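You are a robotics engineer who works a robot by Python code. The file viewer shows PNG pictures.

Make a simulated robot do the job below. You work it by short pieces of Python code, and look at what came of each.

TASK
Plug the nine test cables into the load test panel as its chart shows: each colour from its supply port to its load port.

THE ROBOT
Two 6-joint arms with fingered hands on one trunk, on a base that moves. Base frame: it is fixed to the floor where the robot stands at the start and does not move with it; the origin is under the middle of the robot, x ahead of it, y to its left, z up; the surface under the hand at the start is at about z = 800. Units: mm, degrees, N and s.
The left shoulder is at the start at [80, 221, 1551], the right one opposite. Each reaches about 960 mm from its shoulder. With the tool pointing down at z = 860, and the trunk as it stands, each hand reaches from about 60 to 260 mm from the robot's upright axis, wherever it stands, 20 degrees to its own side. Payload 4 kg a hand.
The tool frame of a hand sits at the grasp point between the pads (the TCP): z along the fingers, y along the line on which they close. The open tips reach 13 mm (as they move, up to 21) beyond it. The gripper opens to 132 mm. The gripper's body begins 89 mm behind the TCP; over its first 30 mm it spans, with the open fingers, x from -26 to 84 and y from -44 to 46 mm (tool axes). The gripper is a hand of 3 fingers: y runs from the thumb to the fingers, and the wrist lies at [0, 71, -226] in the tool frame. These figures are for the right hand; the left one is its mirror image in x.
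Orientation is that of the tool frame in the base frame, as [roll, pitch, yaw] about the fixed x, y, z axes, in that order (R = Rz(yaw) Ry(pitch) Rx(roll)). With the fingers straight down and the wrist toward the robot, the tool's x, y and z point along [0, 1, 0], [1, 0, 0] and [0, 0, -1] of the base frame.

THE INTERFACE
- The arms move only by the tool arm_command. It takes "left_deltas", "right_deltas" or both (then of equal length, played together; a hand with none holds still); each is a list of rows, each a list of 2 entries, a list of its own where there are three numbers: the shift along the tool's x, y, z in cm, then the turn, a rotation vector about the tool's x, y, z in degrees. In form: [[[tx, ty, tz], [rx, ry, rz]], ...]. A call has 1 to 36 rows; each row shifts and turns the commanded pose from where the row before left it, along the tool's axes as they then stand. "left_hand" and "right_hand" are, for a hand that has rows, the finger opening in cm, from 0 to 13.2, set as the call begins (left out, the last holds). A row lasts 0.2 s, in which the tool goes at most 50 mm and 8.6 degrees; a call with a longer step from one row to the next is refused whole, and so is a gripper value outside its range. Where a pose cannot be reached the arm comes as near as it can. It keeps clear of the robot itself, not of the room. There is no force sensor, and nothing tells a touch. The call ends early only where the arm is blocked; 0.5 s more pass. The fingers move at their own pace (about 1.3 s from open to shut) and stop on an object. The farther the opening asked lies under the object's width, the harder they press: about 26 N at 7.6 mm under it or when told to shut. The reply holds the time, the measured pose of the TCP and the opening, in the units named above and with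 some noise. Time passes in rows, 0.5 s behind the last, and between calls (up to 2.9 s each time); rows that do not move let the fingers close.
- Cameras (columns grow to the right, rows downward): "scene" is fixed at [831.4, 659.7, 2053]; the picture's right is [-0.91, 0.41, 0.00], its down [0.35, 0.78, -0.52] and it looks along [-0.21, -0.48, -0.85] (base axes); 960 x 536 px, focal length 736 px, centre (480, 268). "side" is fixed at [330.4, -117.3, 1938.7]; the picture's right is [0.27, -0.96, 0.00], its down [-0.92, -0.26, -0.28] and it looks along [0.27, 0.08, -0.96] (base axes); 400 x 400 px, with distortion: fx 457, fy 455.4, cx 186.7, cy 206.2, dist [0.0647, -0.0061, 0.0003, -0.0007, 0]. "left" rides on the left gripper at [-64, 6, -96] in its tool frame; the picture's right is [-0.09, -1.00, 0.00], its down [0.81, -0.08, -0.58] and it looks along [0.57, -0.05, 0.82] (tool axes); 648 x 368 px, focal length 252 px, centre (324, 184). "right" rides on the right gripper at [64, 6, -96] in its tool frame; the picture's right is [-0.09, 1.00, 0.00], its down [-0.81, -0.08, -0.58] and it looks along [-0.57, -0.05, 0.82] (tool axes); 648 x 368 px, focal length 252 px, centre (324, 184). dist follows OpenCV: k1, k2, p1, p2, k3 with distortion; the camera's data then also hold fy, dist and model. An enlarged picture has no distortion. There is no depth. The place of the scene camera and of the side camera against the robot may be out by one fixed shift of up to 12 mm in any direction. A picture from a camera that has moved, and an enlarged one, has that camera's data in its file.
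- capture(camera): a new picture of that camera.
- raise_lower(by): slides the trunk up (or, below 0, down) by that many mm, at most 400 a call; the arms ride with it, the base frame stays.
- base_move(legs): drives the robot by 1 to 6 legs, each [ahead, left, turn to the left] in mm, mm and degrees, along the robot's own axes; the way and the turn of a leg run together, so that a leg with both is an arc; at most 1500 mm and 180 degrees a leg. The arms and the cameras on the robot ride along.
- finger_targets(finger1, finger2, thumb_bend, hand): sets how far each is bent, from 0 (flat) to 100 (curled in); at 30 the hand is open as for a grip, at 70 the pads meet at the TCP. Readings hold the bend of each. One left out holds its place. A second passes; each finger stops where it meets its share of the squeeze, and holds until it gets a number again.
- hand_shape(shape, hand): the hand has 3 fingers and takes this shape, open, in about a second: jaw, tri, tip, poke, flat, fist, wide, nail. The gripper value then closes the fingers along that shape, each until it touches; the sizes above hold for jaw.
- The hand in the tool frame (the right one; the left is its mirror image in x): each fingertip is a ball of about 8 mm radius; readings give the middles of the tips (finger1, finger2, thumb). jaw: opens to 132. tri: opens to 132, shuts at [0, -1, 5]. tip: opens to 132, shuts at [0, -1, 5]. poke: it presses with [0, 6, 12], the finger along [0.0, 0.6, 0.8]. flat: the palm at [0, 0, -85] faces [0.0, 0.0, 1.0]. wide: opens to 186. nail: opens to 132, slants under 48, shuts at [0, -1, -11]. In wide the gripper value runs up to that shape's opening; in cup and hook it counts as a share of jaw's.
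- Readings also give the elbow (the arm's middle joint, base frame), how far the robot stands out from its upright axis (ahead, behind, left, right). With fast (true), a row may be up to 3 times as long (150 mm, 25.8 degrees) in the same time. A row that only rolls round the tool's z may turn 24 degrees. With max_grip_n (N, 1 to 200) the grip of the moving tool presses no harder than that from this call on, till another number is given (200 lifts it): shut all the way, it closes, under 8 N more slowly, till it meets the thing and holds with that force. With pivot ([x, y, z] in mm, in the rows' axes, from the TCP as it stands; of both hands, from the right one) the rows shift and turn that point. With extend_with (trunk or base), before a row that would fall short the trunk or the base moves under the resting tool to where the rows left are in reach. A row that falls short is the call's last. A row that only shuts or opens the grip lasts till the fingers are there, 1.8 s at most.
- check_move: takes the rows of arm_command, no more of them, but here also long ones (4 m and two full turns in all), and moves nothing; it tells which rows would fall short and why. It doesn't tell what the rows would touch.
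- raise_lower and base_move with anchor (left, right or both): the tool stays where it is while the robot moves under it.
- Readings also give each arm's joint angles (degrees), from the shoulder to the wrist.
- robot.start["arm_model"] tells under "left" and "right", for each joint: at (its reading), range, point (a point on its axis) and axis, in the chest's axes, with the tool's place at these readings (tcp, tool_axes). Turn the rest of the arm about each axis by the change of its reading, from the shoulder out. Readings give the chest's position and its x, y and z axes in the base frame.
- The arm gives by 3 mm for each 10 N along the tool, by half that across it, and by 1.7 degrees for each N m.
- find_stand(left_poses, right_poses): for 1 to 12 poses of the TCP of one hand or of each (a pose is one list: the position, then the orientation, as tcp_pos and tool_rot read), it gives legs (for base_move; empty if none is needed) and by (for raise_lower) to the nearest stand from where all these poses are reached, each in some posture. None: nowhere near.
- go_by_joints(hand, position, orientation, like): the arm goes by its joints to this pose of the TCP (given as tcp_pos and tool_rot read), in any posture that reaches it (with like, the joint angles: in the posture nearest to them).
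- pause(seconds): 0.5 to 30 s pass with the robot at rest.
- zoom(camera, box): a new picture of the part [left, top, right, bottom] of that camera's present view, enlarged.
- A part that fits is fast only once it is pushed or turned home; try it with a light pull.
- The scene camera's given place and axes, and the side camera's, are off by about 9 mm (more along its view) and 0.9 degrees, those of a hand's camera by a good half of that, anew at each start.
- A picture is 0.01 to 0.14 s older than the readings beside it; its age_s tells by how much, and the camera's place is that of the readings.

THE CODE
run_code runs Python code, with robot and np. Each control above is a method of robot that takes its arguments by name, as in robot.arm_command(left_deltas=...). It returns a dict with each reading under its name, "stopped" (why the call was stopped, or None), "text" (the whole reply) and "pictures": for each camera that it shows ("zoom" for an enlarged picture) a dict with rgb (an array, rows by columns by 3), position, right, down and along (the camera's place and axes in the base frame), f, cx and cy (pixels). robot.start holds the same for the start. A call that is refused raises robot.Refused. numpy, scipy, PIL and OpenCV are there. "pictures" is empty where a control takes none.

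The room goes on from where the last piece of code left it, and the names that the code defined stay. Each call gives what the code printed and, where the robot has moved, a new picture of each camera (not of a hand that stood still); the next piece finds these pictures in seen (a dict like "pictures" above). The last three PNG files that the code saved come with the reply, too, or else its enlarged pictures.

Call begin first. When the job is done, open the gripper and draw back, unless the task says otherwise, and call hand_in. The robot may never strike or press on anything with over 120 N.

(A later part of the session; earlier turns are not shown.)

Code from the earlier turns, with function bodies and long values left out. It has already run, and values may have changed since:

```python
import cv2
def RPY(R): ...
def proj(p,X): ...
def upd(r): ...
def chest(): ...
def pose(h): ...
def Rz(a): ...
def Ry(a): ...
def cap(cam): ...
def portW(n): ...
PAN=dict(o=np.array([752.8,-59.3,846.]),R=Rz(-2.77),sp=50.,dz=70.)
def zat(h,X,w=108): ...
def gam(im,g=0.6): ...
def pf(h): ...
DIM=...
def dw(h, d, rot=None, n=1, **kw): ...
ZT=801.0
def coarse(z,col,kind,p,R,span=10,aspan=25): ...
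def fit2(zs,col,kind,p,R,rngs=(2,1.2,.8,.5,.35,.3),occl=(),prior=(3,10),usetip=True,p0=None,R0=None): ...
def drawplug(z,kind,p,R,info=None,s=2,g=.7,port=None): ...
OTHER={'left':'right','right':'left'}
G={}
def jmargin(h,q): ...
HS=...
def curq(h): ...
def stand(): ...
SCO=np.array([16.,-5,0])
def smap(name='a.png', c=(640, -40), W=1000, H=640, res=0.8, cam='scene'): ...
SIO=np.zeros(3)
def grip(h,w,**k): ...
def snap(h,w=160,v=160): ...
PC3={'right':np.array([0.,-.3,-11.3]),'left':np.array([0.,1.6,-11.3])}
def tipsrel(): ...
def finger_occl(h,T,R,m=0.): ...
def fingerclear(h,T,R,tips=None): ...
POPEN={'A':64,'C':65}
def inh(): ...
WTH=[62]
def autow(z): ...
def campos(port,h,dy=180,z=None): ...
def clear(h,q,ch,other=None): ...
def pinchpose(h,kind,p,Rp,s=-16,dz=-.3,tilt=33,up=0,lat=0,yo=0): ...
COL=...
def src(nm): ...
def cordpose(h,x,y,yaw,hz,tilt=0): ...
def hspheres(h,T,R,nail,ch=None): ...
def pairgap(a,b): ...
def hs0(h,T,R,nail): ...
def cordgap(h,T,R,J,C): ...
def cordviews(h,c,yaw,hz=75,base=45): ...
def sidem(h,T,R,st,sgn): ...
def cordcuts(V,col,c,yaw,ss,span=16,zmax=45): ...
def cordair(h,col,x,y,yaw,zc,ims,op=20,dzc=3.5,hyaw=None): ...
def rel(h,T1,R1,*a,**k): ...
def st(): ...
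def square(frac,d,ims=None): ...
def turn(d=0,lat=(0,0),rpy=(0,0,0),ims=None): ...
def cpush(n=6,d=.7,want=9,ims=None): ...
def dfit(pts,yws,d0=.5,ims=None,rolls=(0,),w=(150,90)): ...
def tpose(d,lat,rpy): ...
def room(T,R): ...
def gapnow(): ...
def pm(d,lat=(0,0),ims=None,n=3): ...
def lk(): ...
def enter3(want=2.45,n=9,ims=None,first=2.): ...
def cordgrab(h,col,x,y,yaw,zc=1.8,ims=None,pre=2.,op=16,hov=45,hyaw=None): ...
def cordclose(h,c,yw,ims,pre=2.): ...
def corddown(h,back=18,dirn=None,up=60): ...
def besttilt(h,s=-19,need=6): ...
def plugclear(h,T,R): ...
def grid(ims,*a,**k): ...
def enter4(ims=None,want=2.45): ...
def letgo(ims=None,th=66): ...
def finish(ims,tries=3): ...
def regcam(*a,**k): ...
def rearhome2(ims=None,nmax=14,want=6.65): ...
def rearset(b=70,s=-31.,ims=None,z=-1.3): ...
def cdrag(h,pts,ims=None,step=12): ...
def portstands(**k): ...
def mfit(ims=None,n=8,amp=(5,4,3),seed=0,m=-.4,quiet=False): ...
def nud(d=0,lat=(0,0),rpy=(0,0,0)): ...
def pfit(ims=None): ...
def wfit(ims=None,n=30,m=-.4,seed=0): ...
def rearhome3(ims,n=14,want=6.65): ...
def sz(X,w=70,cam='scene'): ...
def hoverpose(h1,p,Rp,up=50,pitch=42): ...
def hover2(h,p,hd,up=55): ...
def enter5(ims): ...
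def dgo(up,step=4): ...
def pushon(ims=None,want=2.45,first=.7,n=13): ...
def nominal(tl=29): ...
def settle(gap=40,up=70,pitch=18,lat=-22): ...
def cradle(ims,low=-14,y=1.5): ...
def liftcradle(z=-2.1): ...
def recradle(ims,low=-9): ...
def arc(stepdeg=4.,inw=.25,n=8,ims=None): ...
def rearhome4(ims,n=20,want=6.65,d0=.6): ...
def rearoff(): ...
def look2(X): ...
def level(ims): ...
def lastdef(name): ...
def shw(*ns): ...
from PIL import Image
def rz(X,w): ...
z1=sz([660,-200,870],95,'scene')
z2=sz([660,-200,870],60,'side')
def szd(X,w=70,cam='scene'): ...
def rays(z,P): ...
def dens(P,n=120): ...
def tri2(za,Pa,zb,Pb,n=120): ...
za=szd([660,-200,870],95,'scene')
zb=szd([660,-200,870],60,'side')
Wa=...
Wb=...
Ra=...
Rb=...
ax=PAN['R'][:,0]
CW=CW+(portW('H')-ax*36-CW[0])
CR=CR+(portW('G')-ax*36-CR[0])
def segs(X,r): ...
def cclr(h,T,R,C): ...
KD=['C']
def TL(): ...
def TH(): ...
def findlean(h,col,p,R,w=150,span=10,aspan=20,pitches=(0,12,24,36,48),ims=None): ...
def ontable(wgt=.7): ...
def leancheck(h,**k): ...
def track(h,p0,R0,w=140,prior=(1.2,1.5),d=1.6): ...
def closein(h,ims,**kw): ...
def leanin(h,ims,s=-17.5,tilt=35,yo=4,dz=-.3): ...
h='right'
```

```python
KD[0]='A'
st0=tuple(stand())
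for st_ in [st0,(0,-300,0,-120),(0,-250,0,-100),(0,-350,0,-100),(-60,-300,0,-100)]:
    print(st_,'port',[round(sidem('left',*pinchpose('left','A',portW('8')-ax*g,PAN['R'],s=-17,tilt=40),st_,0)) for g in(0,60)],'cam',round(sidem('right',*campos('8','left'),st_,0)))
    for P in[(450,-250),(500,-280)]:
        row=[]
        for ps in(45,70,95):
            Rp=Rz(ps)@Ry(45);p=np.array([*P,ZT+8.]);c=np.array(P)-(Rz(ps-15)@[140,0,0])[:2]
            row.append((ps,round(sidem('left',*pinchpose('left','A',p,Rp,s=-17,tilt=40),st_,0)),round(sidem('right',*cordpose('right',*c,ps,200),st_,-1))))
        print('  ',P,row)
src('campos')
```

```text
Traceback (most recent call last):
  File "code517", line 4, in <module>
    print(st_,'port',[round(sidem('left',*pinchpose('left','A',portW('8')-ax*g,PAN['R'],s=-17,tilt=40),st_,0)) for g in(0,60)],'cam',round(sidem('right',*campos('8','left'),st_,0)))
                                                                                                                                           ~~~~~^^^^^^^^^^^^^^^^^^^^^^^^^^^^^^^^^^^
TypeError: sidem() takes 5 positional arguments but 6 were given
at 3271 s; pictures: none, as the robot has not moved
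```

```python
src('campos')
for st_ in [st0,(0,-300,0,-120),(0,-250,0,-100),(0,-350,0,-100),(-60,-300,0,-100)]:
    print(st_,'port',[round(sidem('left',*pinchpose('left','A',portW('8')-ax*g,PAN['R'],s=-17,tilt=40),st_,0)) for g in(0,60)],'cam',round(sidem(*campos('8','left'),st_,0)))
    for P in[(450,-250),(500,-280)]:
        row=[]
        for ps in(45,70,95):
            Rp=Rz(ps)@Ry(45);p=np.array([*P,ZT+8.]);c=np.array(P)-(Rz(ps-15)@[140,0,0])[:2]
            row.append((ps,round(sidem('left',*pinchpose('left','A',p,Rp,s=-17,tilt=40),st_,0)),round(sidem('right',*cordpose('right',*c,ps,200),st_,-1))))
        print('  ',P,row)
```

```text
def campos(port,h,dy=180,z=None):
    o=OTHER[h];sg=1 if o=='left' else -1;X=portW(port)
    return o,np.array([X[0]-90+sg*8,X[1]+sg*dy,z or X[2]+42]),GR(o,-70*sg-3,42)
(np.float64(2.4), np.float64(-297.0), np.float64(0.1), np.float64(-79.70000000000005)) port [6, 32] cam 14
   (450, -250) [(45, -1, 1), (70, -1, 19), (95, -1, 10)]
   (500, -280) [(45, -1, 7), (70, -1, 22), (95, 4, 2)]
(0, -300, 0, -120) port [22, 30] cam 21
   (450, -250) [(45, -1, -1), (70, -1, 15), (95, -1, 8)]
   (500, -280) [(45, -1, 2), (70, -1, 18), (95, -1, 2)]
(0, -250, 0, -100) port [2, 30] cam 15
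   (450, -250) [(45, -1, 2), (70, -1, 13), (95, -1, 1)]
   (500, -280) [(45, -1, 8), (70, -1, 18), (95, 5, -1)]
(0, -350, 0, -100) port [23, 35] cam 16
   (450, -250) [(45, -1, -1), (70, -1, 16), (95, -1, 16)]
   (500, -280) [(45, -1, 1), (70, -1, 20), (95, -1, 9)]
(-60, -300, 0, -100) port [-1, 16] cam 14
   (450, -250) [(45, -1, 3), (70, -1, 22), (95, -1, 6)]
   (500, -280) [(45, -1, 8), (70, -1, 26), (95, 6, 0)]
at 3271 s; pictures: none, as the robot has not moved
```

```python
for st_ in [(0,-300,0,-120),(0,-350,0,-100)]:
  for P in[(430,-260),(500,-320)]:
    print(st_,P,[(ps,round(sidem('left',*pinchpose('left','A',np.array([*P,ZT+8.]),Rz(ps)@Ry(45),s=-17,tilt=40),st_,0))) for ps in range(-100,241,20)])
  for c in[(560,-330),(600,-380),(380,-380)]:
    print('  R',c,[(yw,round(sidem('right',*cordpose('right',*c,yw,200),st_,-1))) for yw in range(-60,101,20)])
```

```text
(0, -300, 0, -120) (430, -260) [(-100, 44), (-80, 35), (-60, 21), (-40, 8), (-20, -1), (0, -1), (20, -1), (40, -1), (60, -1), (80, -1), (100, -1), (120, 7), (140, 20), (160, 34), (180, 45), (200, 29), (220, -1), (240, 20)]
(0, -300, 0, -120) (500, -320) [(-100, 45), (-80, 37), (-60, 24), (-40, 12), (-20, 2), (0, -1), (20, -1), (40, -1), (60, -1), (80, -1), (100, 3), (120, 13), (140, 26), (160, 39), (180, 42), (200, 25), (220, -1), (240, 22)]
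  R (560, -330) [(-60, -1), (-40, -1), (-20, -1), (0, -1), (20, 1), (40, 12), (60, 22), (80, 23), (100, 4)]
  R (600, -380) [(-60, -1), (-40, -1), (-20, -1), (0, -1), (20, 6), (40, 17), (60, 26), (80, 17), (100, -1)]
  R (380, -380) [(-60, -1), (-40, -1), (-20, -1), (0, -1), (20, -1), (40, 1), (60, 12), (80, 13), (100, 8)]
(0, -350, 0, -100) (430, -260) [(-100, 38), (-80, 42), (-60, 27), (-40, 14), (-20, 2), (0, -1), (20, -1), (40, -1), (60, -1), (80, -1), (100, -1), (120, 4), (140, 17), (160, 31), (180, 46), (200, 34), (220, 10), (240, 11)]
(0, -350, 0, -100) (500, -320) [(-100, 39), (-80, 42), (-60, 28), (-40, 16), (-20, 5), (0, -1), (20, -1), (40, -1), (60, -1), (80, -1), (100, 2), (120, 11), (140, 23), (160, 37), (180, 44), (200, 31), (220, 2), (240, 16)]
  R (560, -330) [(-60, -1), (-40, -1), (-20, -1), (0, -1), (20, 2), (40, 13), (60, 23), (80, 30), (100, 10)]
  R (600, -380) [(-60, -1), (-40, -1), (-20, -1), (0, -1), (20, 7), (40, 17), (60, 27), (80, 24), (100, 3)]
  R (380, -380) [(-60, -1), (-40, -1), (-20, -1), (0, -1), (20, -1), (40, 0), (60, 12), (80, 20), (100, 16)]
at 3271 s; pictures: none, as the robot has not moved
```

```python
h='right'
def hzpose(h):
    T,R=pose(h);c=T+R@PC3[h];return np.round([c[0],c[1],c[2]-ZT],1)
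print(hzpose(h))
cdrag(h,[(520,-345,60,300),(455,-280,85,275)],step=10);robot.pause(seconds=2)
print(hzpose(h))
ims=[sz([455,-260,850],70,'scene'),cv2.resize(sz([455,-260,850],40,'side'),(960,960))[212:748]]
grid(ims,'a.png',2)
```

```text
[ 537.7 -363.7  364.3]
[ 454.5 -280.1  273.9]
at 3277 s; pictures: scene, right, side, a.png
```

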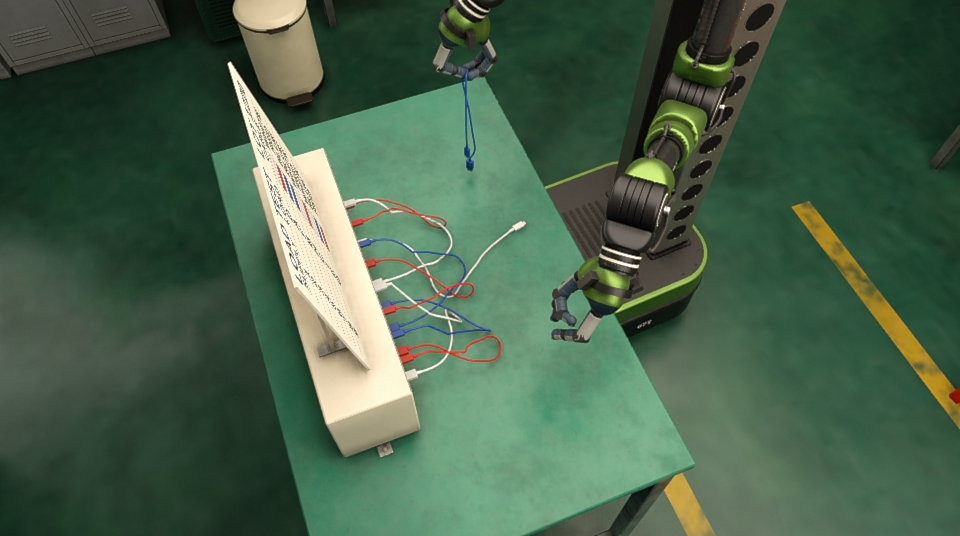

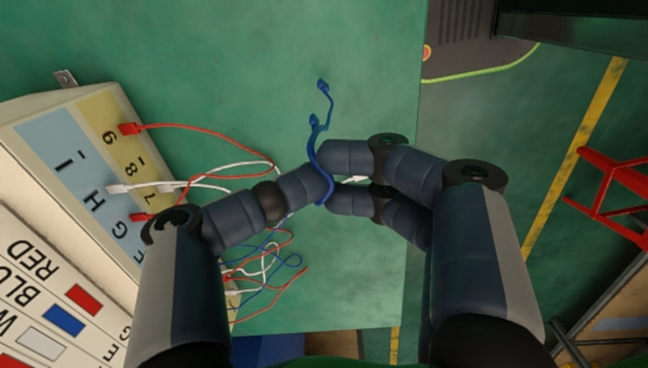

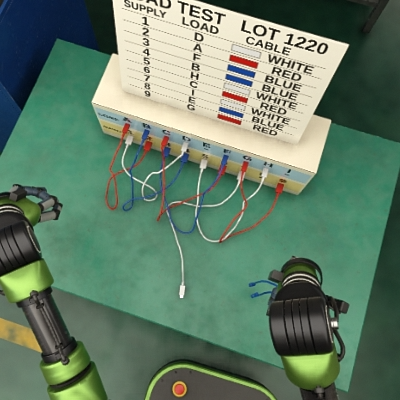

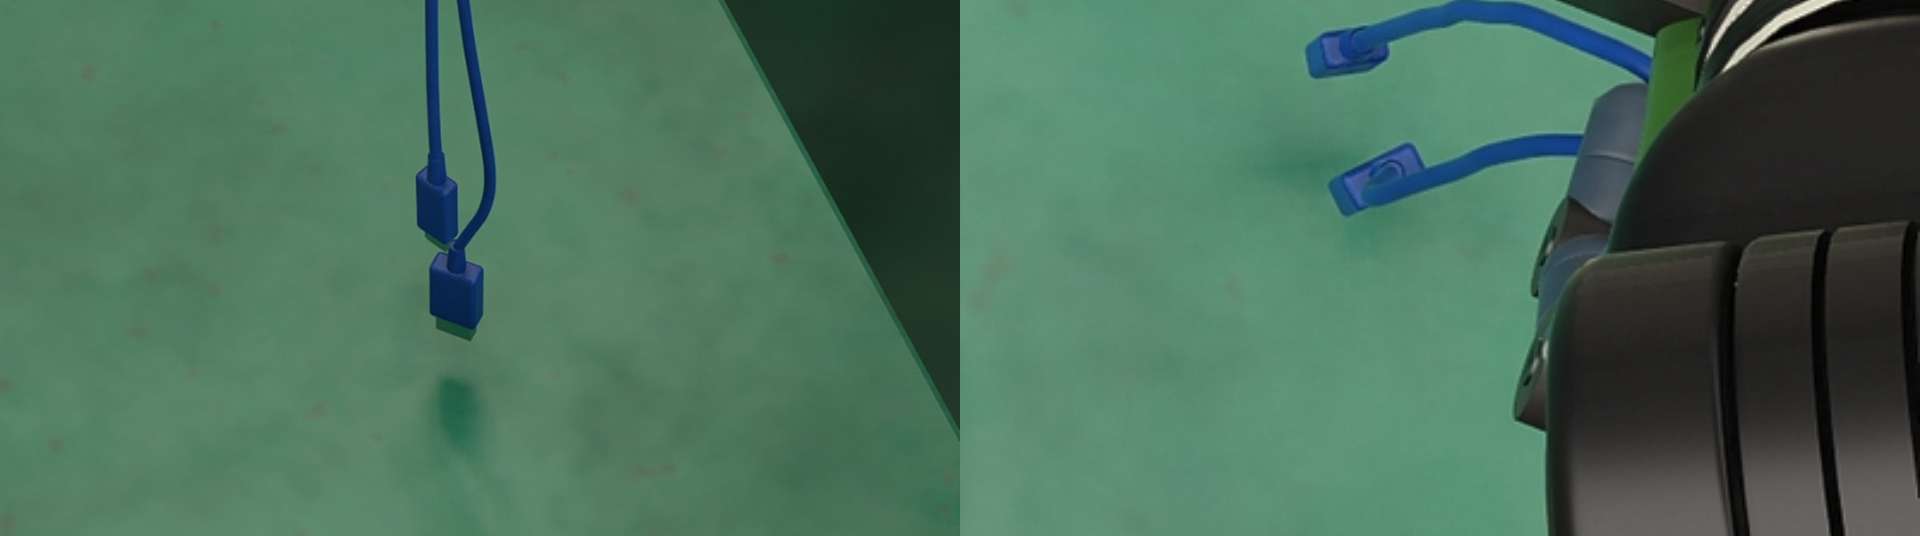

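```python
ims=[]
cdrag(h,[(425,-345,75,272)],step=8);robot.pause(seconds=1.5)
cdrag(h,[(428,-343,72,248),(470,-330,68,236),(510,-320,65,215)],step=7)
ims.append(sz([450,-335,830],80,'scene'))
cdrag(h,[(545,-315,62,190),(570,-320,60,165)],step=7)
ims.append(sz([480,-335,830],80,'scene'))
grid(ims,'a.png',2)
```

```text
at 3290 s; pictures: scene, right, side, a.png
```

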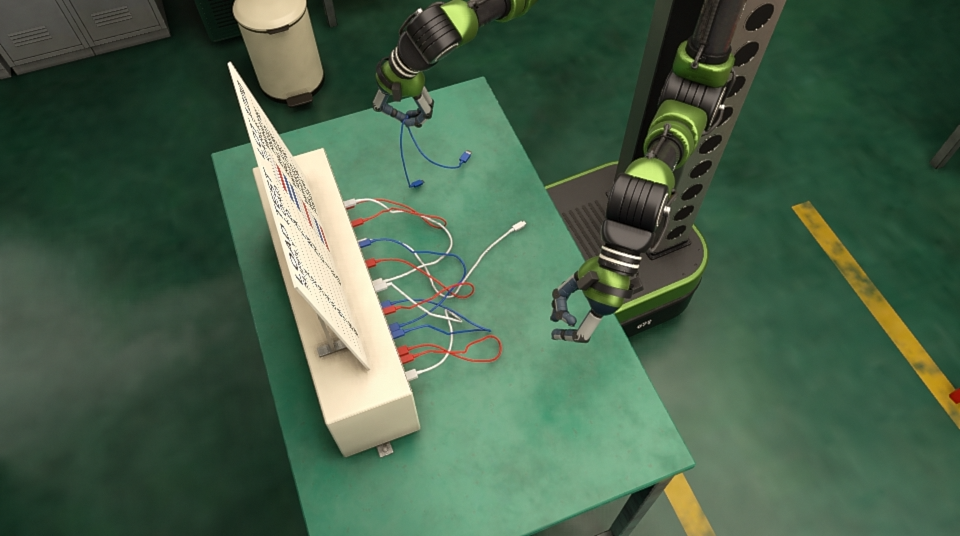

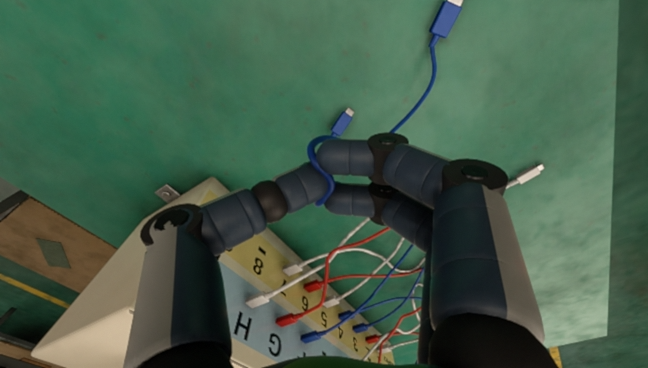

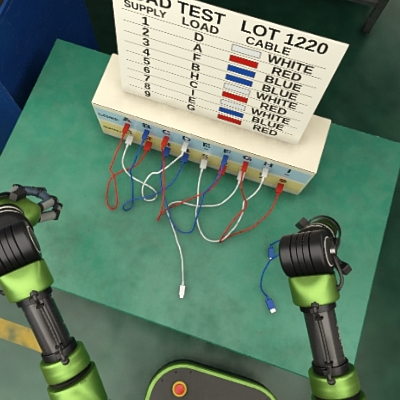

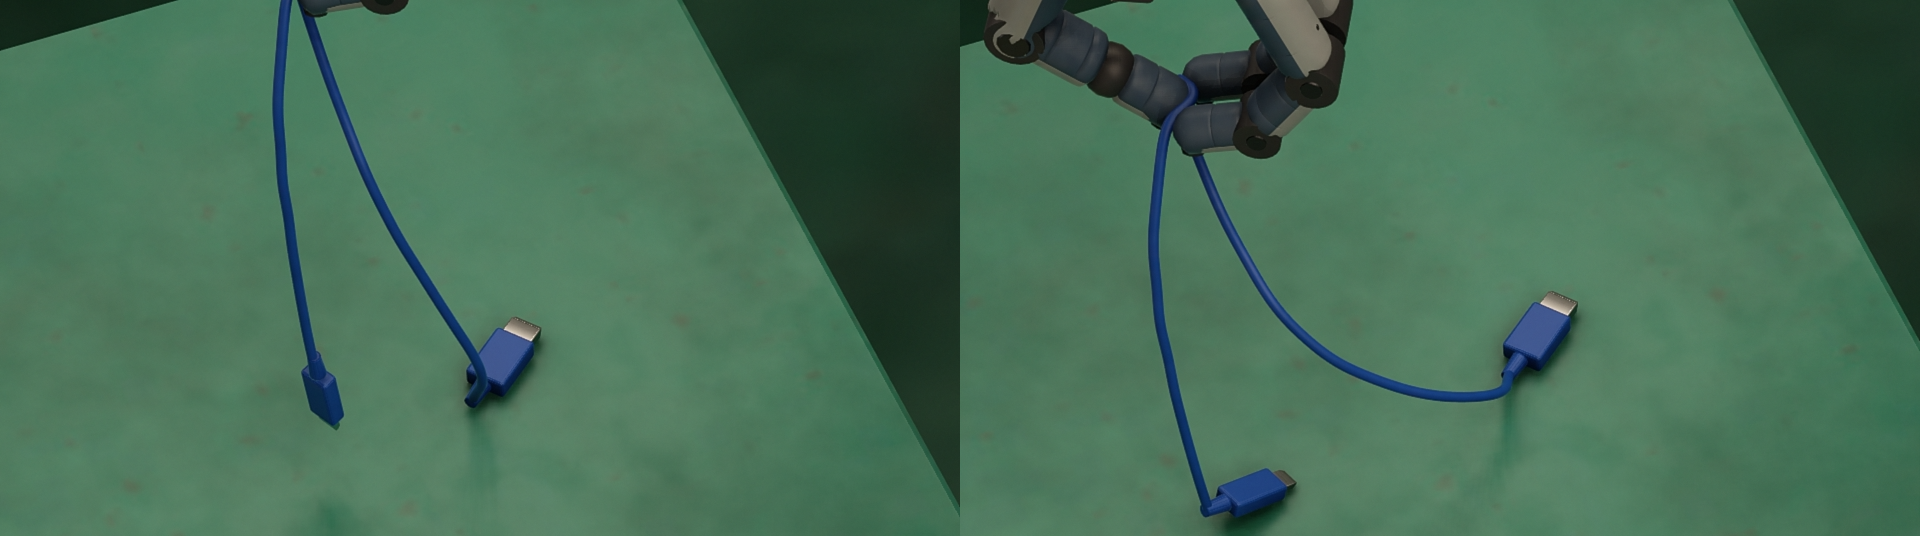

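```python
ims=[]
cdrag(h,[(595,-365,58,125),(620,-405,55,85),(640,-430,52,50)],step=9)
ims.append(sz([520,-350,810],100,'scene'))
cdrag(h,[(652,-442,50,28)],step=6)
ims.append(sz([520,-350,810],100,'scene'))
grid(ims,'a.png',2)
```

```text
at 3297 s; pictures: scene, right, side, a.png
```

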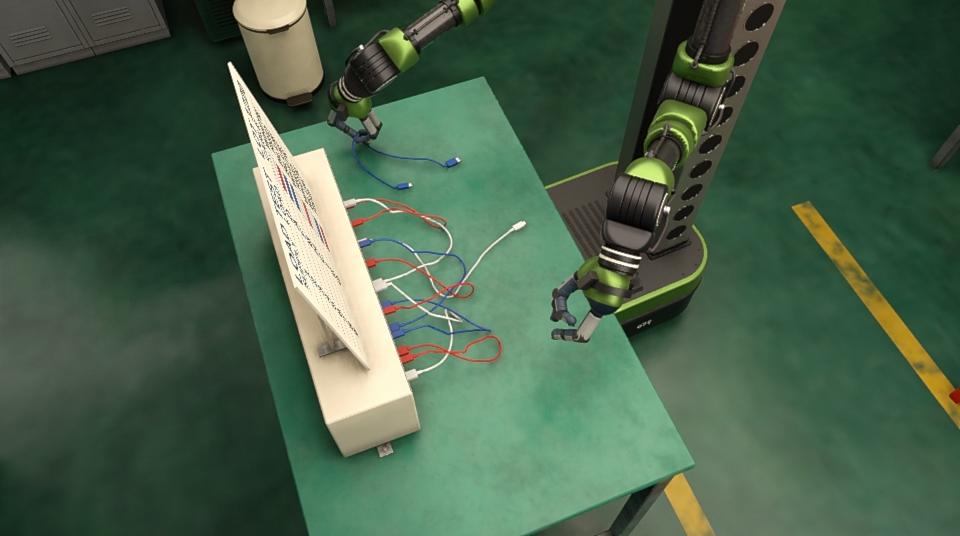

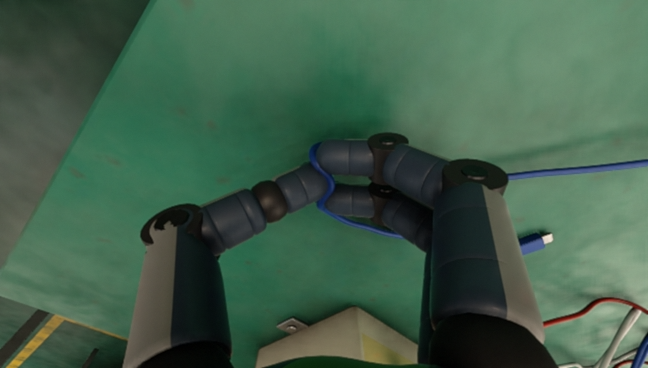

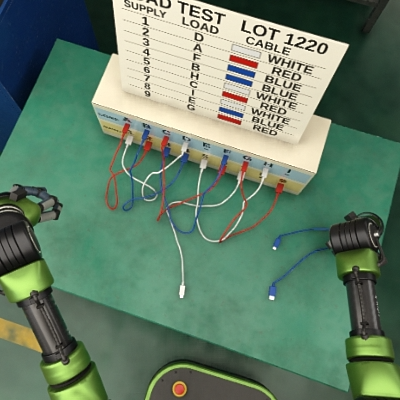

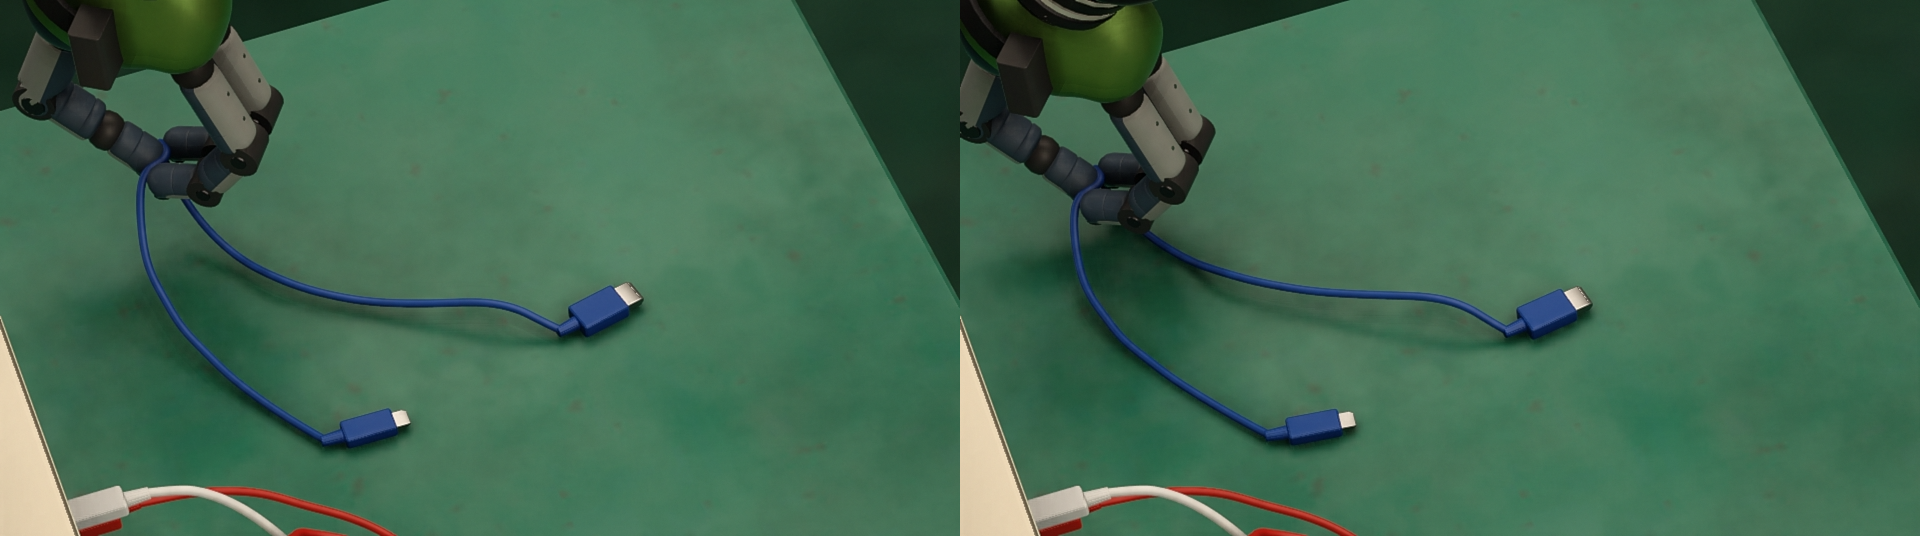

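```python
ims=[]
cdrag(h,[(652,-442,50,17)],step=5)
grip(h,30,max_grip_n=200);ims.append(snap(h,420,150))
dw(h,[0,0,25],n=3);ims.append(snap(h,420,150))
dw(h,[-10,-10,50],n=3)
grid(ims,'b.png',2)
a=smap('a.png',c=(560,-330),W=560,H=420,res=0.5)
```

```text
Traceback (most recent call last):
  File "code523", line 3, in <module>
    grip(h,30,max_grip_n=200);ims.append(snap(h,420,150))
                                         ~~~~^^^^^^^^^^^
TypeError: 'dict' object is not callable
at 3299 s; pictures: scene, right, side
```

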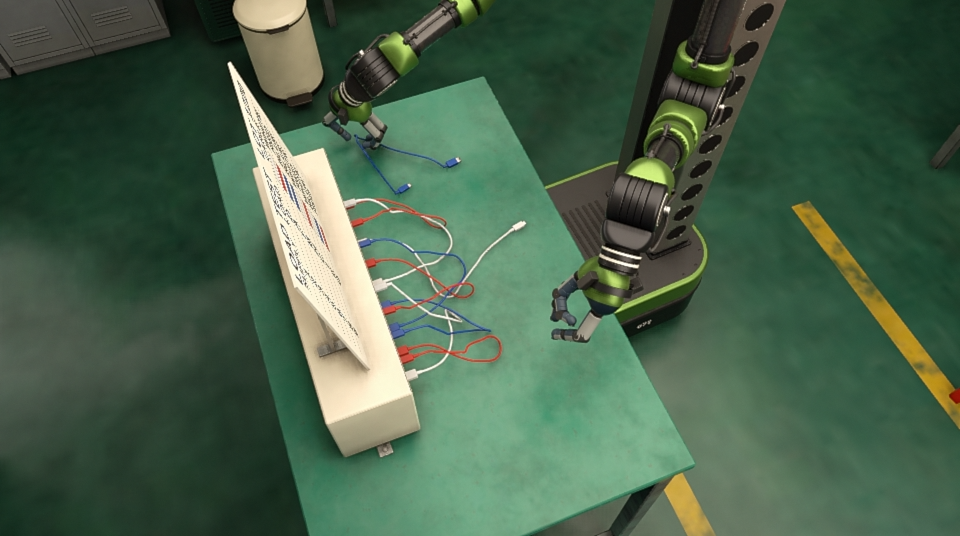

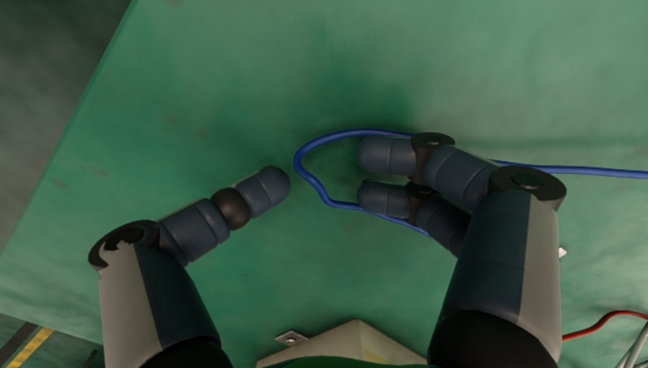

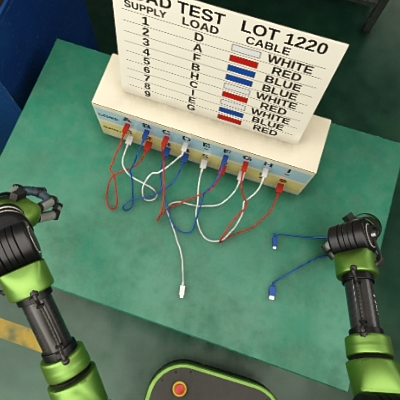

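```python
import types
mine=['za','zb','rz','rays','dens','segs','TL','TH','ax','CW','CR','Wa','Wb','Ra','Rb','shw','lastdef','KD','hzpose','tri2','cclr','szd','st0','st_','row','z1','z2','tl','ps','yw','P','Rp','X','r','d','a','c','p','f','t','n','z','h','T','R']
def gl(co):
    import dis
    s={i.argval for i in dis.get_instructions(co) if i.opname in('LOAD_GLOBAL',)}
    for k in co.co_consts:
        if isinstance(k,types.CodeType): s|=gl(k)
    return s
for nm,fn in list(globals().items()):
    if isinstance(fn,types.FunctionType) and fn.__globals__ is globals():
        u=gl(fn.__code__)&set(mine)
        if u and not fn.__code__.co_filename.startswith('code5'): print(nm,fn.__code__.co_filename,u)
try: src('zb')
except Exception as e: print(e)
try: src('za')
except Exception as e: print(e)
```

```text
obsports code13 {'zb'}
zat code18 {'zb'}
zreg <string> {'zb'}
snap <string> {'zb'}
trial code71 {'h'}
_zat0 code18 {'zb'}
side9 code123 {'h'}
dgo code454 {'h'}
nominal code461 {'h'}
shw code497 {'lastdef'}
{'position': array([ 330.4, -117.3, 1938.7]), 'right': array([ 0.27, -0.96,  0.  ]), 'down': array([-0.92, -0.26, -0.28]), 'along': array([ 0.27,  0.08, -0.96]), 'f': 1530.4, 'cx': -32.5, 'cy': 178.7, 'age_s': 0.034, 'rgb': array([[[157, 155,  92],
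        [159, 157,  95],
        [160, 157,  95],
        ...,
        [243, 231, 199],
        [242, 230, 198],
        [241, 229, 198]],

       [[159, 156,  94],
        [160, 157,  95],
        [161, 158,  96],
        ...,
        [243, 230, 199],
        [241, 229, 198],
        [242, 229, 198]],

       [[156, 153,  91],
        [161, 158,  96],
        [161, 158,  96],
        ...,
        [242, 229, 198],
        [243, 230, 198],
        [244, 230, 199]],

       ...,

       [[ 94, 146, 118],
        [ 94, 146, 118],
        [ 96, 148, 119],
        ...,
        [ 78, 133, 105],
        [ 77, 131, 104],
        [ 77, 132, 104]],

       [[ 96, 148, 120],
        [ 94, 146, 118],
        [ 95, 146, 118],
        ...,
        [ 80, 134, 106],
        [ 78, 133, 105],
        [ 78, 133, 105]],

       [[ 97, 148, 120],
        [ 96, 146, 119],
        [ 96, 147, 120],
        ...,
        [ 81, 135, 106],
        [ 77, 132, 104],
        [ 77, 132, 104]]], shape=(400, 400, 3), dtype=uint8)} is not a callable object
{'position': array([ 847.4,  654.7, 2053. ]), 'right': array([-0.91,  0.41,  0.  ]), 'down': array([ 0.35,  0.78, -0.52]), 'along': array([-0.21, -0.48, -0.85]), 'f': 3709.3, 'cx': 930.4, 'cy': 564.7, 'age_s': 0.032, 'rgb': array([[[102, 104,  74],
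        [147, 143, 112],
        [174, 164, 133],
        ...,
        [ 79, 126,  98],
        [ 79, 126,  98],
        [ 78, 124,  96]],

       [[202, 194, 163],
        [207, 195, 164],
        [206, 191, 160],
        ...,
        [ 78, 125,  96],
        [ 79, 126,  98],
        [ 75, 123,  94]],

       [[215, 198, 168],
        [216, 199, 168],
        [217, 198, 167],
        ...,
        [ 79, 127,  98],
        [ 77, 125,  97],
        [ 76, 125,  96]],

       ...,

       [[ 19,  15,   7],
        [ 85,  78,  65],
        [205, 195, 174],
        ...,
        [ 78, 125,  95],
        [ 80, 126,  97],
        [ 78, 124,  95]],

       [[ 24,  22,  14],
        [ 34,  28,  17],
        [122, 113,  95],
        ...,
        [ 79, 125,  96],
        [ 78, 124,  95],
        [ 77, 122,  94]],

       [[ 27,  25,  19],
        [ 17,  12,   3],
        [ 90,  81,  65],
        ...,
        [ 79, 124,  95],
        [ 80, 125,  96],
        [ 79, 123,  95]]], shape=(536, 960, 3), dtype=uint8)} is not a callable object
at 3299 s; pictures: none, as the robot has not moved
```

```python
def zb(cam,u,v,w=108):
    W,H={'left':(648,368),'right':(648,368),'scene':(960,536),'side':(400,400)}[cam]; hh=w*H/W
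    l=float(np.clip(u-w/2,0,W-w)); t=float(np.clip(v-hh/2,0,H-hh))
    r=robot.zoom(camera=cam,box=[l,t,l+w,t+hh]); upd(r)
    return r['pictures']['zoom']
h='right';ims=[]
dw(h,[0,0,25],n=3);ims.append(snap(h,420,150))
dw(h,[0,-10,60],n=3);ims.append(snap(h,420,150))
grid(ims,'b.png',2)
a=smap('a.png',c=(560,-330),W=560,H=420,res=0.5)
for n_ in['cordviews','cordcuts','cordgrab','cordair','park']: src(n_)
```

```text
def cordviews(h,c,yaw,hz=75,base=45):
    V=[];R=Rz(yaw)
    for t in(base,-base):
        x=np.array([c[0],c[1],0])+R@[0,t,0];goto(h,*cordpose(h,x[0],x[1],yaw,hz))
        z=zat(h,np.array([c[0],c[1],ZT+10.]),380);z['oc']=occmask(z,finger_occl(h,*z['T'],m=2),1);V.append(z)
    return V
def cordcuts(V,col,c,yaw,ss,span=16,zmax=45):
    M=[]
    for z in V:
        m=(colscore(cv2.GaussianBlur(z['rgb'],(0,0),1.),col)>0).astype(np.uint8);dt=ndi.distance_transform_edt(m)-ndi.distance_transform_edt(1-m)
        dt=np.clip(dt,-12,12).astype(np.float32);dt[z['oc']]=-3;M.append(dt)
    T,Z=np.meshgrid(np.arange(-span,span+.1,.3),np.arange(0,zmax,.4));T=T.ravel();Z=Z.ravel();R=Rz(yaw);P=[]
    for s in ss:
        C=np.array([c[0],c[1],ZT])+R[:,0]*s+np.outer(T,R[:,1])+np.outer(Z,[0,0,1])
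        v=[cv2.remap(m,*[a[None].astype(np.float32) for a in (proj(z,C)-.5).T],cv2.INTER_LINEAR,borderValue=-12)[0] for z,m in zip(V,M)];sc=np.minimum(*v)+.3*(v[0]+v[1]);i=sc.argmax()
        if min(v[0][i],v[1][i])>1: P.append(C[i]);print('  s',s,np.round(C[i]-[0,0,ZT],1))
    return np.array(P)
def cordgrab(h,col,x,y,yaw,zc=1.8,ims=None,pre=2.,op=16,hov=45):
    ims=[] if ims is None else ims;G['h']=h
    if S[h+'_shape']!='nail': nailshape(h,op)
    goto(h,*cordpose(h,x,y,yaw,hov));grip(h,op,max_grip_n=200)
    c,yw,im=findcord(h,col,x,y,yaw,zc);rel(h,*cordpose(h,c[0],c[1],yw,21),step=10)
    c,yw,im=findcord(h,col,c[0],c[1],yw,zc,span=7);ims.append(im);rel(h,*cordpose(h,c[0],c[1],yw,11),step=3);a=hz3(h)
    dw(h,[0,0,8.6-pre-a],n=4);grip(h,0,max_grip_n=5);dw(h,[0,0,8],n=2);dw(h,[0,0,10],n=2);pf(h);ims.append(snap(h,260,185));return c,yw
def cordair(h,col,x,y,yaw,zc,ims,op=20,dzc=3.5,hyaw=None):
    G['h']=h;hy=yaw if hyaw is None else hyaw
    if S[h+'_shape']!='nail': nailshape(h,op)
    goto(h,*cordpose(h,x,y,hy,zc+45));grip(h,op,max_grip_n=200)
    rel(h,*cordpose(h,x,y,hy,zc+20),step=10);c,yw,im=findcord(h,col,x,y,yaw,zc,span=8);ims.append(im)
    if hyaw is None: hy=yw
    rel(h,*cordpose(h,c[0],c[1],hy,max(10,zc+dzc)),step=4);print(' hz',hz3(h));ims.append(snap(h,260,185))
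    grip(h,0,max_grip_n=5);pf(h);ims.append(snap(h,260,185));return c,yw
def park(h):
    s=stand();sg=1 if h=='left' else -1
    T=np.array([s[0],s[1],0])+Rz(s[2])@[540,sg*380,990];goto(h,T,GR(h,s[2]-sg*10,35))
at 3301 s; pictures: scene, right, side, b.png, a.png
```

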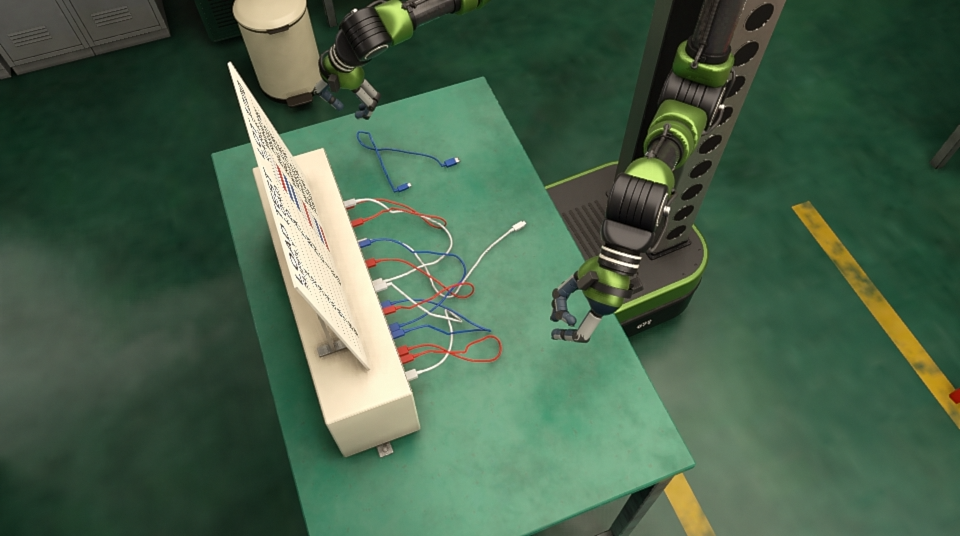

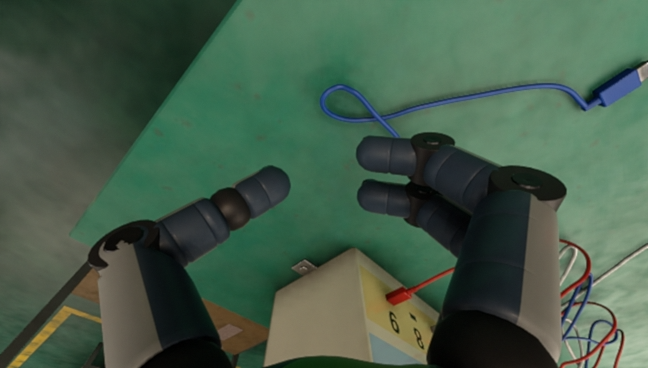

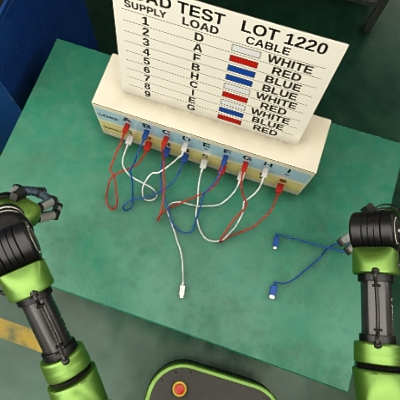

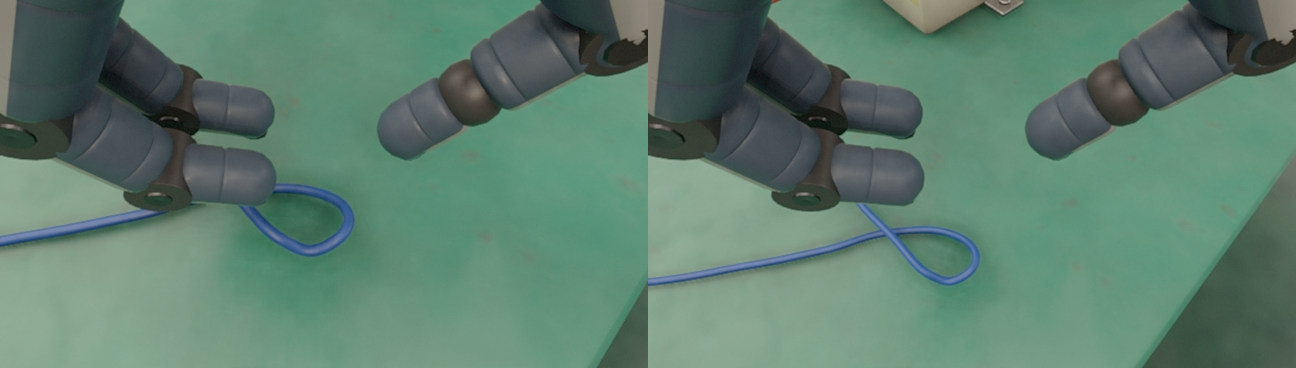

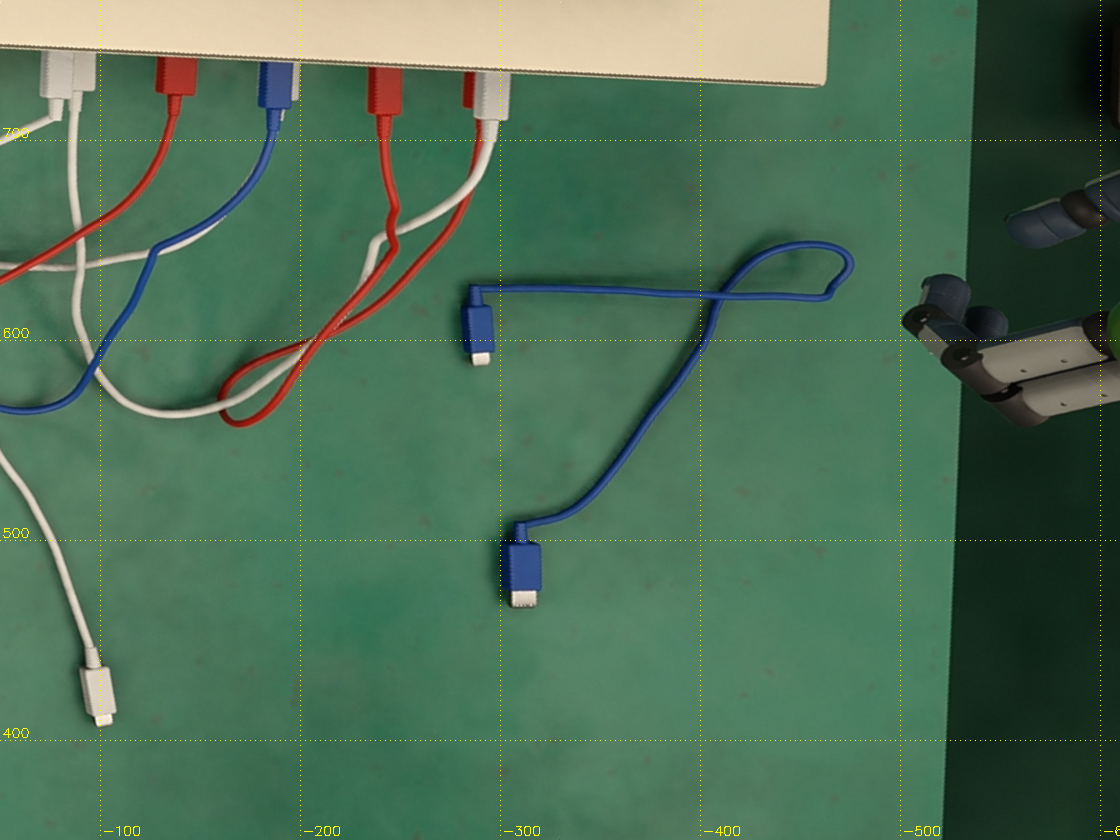

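```python
h='right'
V=cordviews(h,(625,-335),80,hz=75,base=35)
Pc=cordcuts(V,'blue' if 'blue' in str(COL).lower() and False else COL['8'],(625,-290),90,range(-10,-120,-12))
grid([gam(z['rgb'])[::-1,::-1] for z in V],'a.png',2);print(COL)
```

```text
s -46 [ 626.3 -336.     7.2]
  s -58 [ 626.  -348.     8.8]
  s -70 [ 625.4 -360.    10.4]
  s -82 [ 624.8 -372.    12.4]
  s -94 [ 624.8 -384.    13.6]
  s -106 [ 624.2 -396.    16. ]
{'1': 'white', '2': 'red', '3': 'blue', '4': 'blue', '5': 'white', '6': 'red', '7': 'white', '8': 'blue', '9': 'red', 'A': 'red', 'B': 'blue', 'C': 'red', 'D': 'white', 'E': 'blue', 'F': 'blue', 'G': 'red', 'H': 'white', 'I': 'white'}
at 3305 s; pictures: scene, right, side, a.png
```

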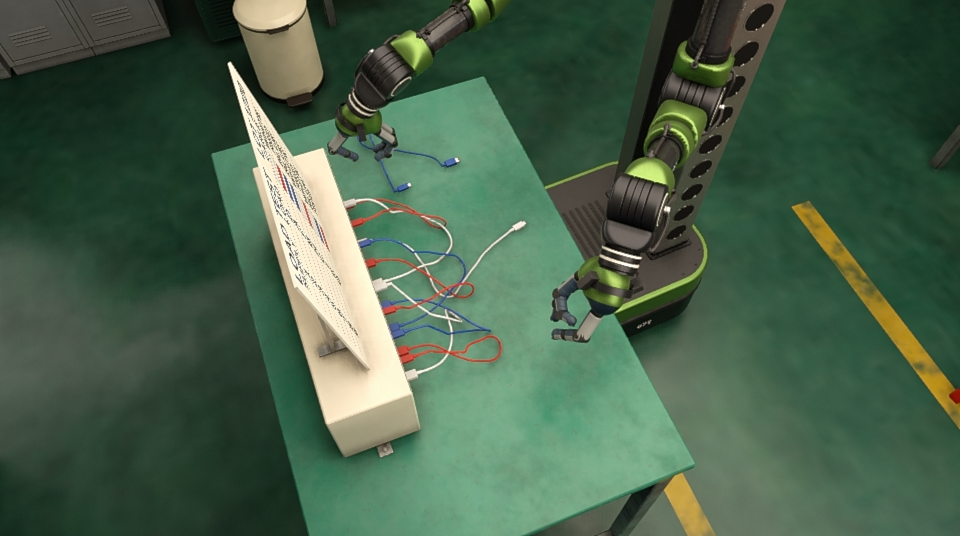

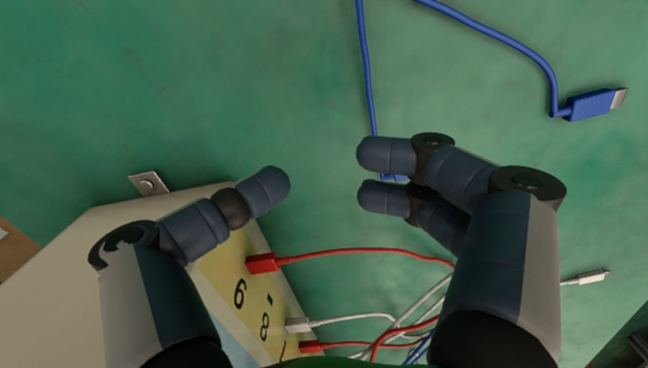

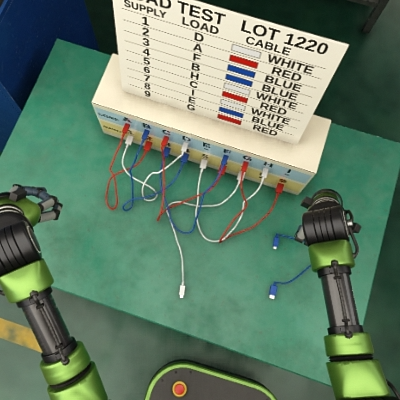

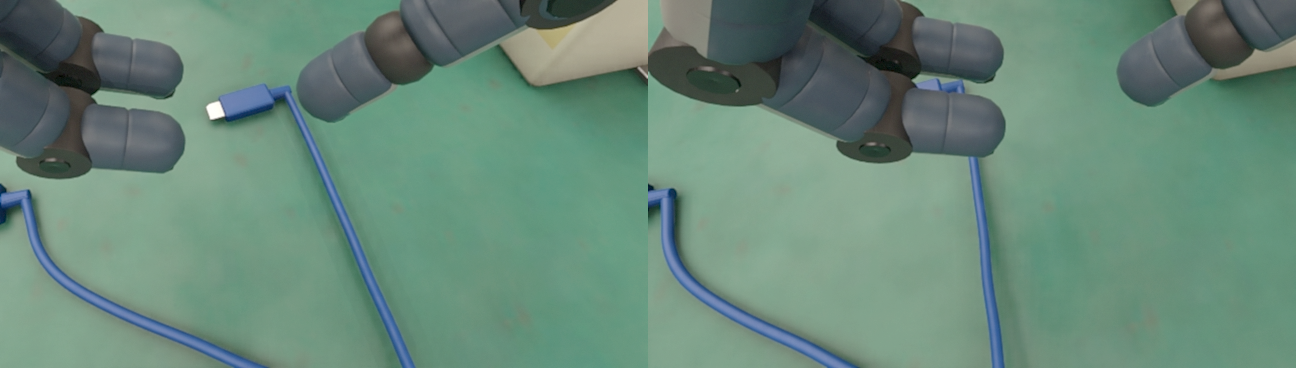

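```python
ims=[]
c_,yw=cordair(h,'blue',626.2,-338,88,7.5,ims,op=15,dzc=1.)
dw(h,[0,0,12],n=3);pf(h)
cdrag(h,[(618,-335,86,60),(608,-335,85,105)],ims,step=9)
grid(ims,'a.png',2)
```

```text
(stale pose renewed)
 cord [ 625.9 -338.   808.5] yaw 89.3 n 7 dia 3.2
 hz 8.874610856018762
[75.0, 76.0, 60.0] [[12.6, 6.4, -9.3], [-11.7, 4.1, -10.0], [0.1, -8.1, -10.6]] 0.0 nail
[75.0, 76.0, 60.0] [[12.4, 4.8, -9.5], [-11.7, 4.1, -10.0], [0.1, -8.1, -10.6]] 0.0 nail
at 3316 s; pictures: scene, right, side, a.png
```

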